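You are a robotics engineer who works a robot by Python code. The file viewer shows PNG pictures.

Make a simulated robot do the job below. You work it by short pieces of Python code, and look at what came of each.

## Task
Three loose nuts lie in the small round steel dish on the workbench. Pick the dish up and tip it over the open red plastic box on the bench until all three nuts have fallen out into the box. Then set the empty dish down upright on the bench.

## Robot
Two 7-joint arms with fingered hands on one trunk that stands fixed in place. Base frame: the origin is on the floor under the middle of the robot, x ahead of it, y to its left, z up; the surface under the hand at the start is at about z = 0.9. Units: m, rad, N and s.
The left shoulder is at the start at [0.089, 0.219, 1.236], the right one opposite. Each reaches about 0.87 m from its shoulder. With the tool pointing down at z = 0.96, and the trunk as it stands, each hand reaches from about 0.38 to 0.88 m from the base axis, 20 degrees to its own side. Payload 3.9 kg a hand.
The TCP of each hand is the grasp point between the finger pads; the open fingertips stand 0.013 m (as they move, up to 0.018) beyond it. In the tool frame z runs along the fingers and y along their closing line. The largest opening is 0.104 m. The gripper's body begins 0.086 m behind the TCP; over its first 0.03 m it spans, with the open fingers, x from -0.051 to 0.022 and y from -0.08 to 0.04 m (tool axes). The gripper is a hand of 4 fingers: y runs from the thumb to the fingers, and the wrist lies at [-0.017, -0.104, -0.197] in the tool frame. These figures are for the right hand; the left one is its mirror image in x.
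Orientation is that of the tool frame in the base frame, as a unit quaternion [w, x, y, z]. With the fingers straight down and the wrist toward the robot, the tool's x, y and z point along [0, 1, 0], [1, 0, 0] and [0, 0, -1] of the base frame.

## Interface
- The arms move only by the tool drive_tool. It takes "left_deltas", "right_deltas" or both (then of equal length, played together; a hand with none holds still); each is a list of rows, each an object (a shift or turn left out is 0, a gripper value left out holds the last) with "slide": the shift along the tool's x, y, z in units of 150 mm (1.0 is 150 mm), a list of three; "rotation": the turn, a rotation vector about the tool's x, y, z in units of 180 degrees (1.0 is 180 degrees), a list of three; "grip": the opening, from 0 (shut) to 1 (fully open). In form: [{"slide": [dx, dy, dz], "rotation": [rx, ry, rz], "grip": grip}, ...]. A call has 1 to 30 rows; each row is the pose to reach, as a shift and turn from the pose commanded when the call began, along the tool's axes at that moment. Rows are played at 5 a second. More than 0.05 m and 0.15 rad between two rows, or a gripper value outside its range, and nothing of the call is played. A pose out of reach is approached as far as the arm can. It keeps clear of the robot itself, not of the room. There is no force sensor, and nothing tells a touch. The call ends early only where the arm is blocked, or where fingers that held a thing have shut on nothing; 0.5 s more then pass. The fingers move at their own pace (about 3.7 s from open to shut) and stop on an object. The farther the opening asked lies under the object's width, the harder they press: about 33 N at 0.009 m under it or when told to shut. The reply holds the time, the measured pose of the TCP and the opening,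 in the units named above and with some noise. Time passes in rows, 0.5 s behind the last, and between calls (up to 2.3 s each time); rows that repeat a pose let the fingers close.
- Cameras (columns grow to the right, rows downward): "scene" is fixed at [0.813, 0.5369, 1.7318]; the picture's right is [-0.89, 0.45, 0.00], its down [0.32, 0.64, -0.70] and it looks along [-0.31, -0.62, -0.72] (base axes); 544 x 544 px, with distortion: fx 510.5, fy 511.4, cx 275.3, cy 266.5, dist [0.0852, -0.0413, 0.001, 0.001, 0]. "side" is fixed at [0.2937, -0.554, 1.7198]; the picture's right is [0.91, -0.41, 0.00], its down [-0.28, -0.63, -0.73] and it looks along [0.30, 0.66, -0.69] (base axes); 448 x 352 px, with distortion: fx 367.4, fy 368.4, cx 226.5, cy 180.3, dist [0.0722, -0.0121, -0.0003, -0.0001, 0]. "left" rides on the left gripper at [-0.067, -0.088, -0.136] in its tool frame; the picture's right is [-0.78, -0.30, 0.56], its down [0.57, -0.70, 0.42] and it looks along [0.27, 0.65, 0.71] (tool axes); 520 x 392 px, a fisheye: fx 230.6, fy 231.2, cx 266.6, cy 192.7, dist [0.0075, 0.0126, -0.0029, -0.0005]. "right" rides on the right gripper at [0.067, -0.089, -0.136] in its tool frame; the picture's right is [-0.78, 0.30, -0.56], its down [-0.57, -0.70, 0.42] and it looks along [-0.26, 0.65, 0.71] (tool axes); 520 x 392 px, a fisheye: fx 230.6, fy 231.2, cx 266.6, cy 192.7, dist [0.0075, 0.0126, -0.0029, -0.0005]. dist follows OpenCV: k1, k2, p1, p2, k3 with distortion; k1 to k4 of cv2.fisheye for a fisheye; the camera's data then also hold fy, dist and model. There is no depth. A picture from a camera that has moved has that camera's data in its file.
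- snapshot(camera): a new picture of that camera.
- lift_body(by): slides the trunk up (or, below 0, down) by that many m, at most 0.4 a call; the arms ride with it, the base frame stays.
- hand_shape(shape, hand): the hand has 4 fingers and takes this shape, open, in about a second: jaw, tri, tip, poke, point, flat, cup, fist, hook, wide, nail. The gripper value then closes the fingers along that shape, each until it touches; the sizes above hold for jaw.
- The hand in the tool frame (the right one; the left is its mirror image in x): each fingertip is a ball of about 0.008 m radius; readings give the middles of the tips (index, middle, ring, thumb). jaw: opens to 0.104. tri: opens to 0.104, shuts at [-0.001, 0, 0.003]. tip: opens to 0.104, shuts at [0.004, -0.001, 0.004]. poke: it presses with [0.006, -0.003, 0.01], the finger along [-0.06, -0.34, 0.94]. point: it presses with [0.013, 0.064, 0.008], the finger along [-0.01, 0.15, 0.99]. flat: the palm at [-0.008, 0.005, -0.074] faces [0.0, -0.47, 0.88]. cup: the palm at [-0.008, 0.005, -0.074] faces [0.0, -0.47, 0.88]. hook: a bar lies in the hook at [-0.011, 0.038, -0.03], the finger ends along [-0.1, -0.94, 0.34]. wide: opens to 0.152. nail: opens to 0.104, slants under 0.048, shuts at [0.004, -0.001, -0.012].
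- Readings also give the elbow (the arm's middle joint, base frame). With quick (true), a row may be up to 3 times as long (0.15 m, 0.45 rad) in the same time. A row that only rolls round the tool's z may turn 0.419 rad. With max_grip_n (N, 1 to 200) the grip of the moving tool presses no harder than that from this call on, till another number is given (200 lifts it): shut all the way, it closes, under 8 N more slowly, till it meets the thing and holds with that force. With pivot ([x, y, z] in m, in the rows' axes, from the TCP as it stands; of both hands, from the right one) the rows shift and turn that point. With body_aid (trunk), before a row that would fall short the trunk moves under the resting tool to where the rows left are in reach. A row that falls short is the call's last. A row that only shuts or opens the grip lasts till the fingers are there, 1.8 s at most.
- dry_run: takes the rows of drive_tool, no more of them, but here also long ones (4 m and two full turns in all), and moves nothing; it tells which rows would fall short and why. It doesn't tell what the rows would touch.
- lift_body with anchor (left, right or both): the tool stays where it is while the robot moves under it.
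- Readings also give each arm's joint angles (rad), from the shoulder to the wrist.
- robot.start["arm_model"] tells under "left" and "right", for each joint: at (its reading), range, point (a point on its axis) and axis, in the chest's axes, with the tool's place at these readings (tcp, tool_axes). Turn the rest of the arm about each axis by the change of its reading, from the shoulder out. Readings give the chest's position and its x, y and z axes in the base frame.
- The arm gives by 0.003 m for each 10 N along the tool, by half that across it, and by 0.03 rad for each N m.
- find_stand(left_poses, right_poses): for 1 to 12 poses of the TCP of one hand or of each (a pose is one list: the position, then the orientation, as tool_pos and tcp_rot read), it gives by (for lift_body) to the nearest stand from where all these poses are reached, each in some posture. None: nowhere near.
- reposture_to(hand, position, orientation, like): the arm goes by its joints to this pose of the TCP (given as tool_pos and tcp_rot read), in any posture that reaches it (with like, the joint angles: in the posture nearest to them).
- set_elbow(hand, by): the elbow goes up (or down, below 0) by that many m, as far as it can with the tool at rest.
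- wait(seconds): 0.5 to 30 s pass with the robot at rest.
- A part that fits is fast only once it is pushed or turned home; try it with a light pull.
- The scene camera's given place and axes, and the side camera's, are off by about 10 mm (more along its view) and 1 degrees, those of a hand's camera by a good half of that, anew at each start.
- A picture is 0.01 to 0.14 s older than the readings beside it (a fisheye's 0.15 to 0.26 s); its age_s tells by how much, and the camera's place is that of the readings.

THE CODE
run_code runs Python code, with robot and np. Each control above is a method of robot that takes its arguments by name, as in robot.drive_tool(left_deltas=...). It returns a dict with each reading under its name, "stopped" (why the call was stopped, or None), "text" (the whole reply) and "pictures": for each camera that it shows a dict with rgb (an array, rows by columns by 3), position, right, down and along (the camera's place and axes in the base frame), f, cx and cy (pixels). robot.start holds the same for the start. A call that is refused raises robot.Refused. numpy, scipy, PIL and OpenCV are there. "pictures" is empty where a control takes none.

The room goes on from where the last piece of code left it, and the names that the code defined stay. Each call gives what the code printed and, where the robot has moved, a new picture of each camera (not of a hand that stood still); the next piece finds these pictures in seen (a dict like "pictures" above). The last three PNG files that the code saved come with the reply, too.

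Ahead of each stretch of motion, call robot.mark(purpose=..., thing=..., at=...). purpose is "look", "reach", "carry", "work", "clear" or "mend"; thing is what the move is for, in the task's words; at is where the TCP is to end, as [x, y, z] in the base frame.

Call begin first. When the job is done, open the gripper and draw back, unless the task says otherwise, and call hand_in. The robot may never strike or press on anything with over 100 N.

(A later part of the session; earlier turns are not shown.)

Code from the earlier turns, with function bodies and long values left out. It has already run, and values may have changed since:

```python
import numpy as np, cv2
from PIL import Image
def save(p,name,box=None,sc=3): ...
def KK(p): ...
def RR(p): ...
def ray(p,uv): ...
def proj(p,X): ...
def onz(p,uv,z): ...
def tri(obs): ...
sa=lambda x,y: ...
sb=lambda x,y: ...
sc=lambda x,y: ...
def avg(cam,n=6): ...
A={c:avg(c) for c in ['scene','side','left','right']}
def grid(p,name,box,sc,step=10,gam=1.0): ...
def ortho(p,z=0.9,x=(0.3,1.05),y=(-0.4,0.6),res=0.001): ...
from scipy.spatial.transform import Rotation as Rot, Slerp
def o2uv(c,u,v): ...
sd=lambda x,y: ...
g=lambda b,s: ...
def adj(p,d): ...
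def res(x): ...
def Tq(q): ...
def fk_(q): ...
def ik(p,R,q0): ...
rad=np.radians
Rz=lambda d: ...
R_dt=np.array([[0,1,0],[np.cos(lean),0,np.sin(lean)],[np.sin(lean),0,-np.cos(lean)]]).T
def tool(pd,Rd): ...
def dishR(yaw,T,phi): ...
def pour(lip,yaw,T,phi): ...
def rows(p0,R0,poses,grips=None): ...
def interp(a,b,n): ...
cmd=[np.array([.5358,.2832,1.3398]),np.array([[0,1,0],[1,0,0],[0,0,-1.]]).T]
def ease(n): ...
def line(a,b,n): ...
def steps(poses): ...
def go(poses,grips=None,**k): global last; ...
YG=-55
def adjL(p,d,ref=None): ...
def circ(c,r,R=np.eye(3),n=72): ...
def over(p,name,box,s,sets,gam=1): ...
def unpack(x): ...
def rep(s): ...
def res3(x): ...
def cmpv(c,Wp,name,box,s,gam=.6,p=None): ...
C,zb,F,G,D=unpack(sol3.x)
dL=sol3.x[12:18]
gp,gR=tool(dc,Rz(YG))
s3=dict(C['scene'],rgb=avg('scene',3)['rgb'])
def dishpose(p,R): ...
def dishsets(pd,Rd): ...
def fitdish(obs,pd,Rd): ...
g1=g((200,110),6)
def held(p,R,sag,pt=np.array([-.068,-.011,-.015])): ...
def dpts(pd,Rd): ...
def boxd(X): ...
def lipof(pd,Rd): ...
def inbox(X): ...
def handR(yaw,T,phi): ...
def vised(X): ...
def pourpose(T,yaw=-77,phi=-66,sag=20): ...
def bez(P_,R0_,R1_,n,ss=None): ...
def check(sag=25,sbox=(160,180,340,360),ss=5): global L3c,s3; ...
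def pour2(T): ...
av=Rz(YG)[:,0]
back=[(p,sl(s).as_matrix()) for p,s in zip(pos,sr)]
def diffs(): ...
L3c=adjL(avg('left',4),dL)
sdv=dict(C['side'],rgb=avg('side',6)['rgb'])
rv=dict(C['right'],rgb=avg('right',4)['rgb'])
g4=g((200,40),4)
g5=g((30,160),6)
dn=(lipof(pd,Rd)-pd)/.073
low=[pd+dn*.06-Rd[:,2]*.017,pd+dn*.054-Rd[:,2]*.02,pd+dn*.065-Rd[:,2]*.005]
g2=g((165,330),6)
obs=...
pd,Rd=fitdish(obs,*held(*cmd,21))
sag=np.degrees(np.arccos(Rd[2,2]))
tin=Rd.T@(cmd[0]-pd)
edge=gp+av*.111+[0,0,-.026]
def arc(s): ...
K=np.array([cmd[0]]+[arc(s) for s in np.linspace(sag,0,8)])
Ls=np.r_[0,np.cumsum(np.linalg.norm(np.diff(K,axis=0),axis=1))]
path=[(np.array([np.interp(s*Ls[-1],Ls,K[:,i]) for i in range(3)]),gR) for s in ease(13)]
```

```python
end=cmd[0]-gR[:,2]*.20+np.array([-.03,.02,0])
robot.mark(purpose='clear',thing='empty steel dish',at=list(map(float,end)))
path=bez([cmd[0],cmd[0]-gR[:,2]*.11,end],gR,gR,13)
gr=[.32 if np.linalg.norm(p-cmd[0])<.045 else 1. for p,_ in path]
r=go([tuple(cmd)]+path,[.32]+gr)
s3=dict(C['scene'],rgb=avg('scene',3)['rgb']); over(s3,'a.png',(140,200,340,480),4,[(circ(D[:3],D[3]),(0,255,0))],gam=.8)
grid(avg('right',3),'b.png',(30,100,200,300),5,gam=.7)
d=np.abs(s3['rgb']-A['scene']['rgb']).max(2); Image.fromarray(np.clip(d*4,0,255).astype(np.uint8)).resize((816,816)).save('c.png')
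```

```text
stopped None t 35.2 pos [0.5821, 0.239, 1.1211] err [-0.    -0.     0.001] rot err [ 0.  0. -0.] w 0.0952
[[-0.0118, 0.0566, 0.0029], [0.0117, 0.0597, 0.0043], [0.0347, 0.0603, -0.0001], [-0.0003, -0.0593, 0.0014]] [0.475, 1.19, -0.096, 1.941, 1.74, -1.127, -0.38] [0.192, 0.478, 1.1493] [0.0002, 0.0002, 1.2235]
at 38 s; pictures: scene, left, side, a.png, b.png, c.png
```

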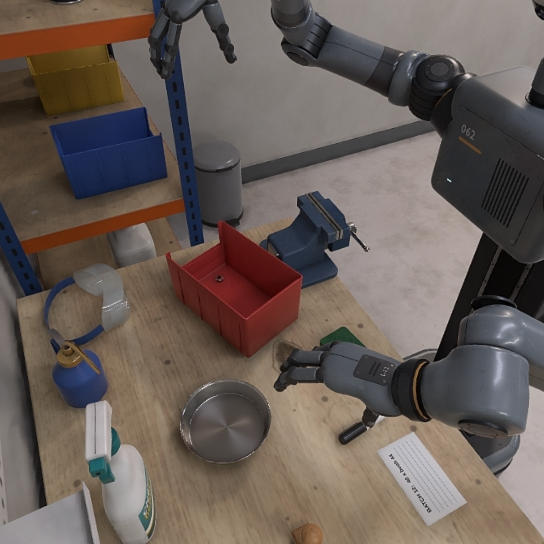

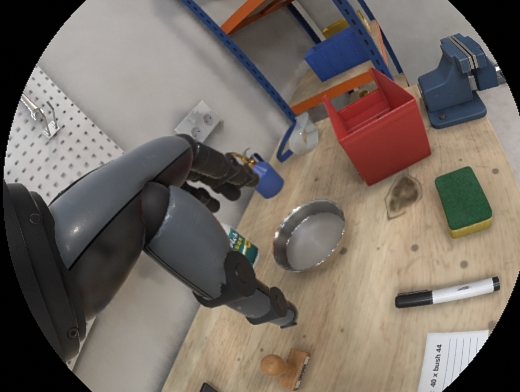

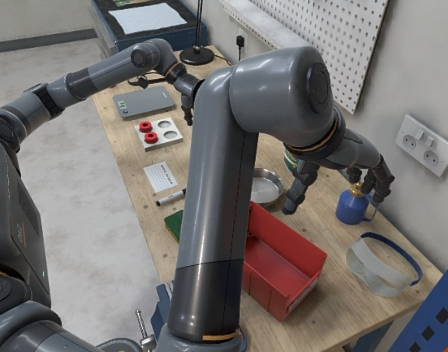

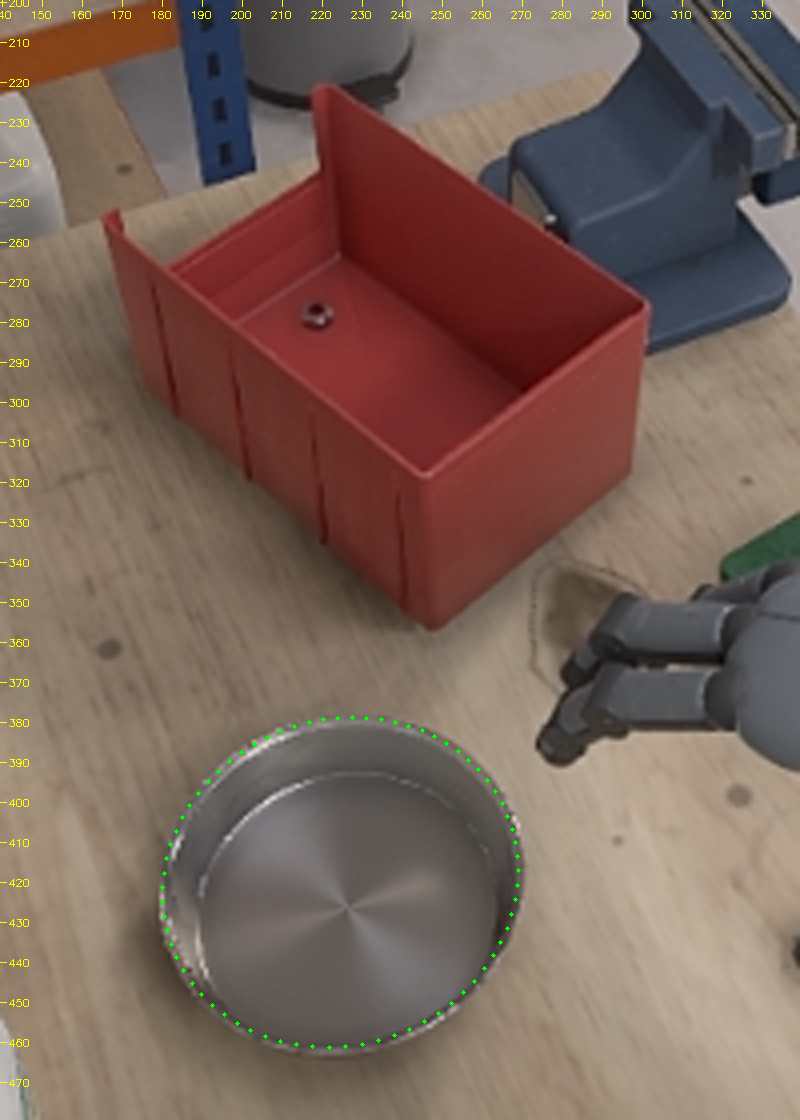

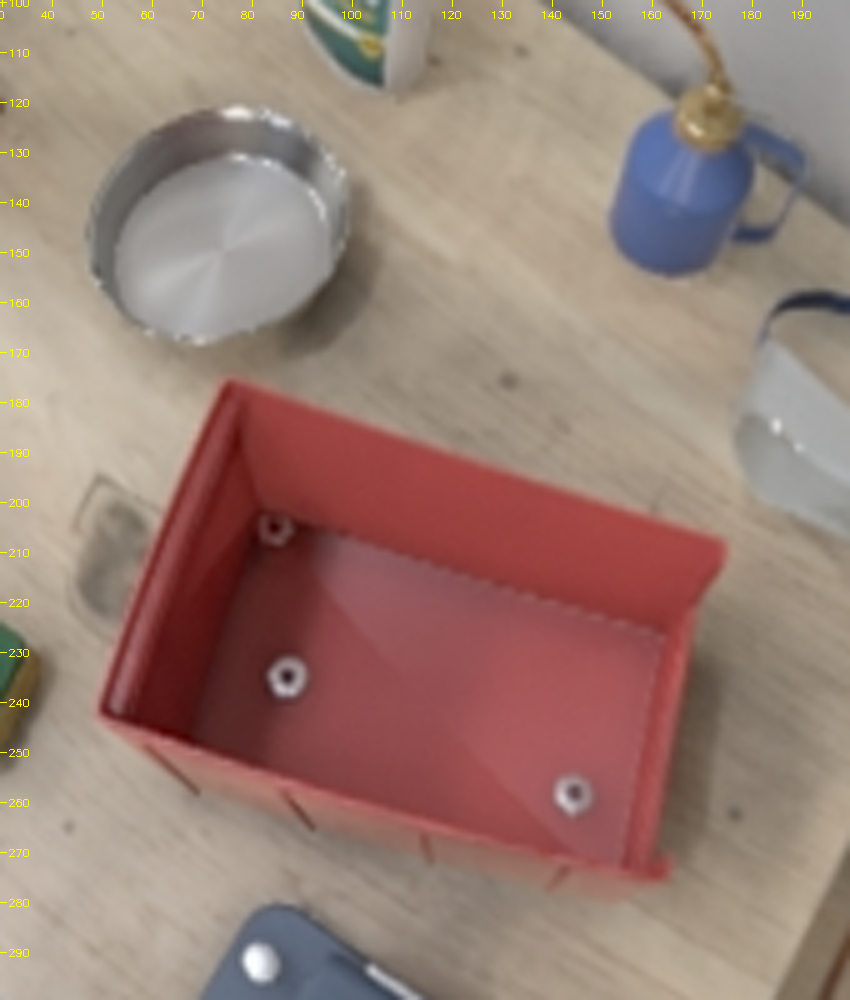

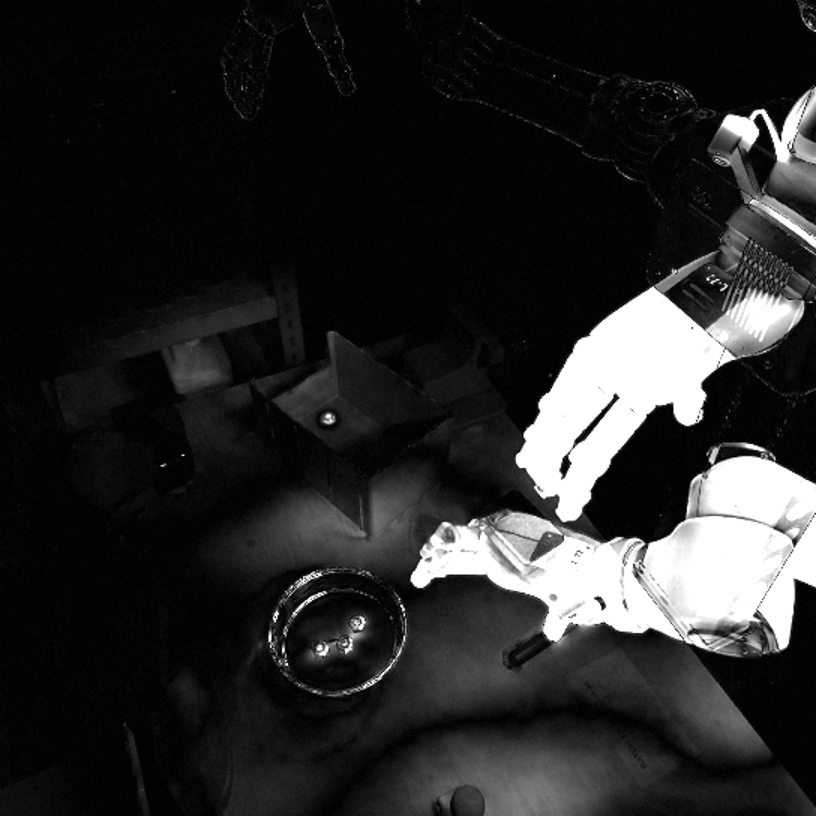

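Request:
hand_in()

```text
Handed in.
```

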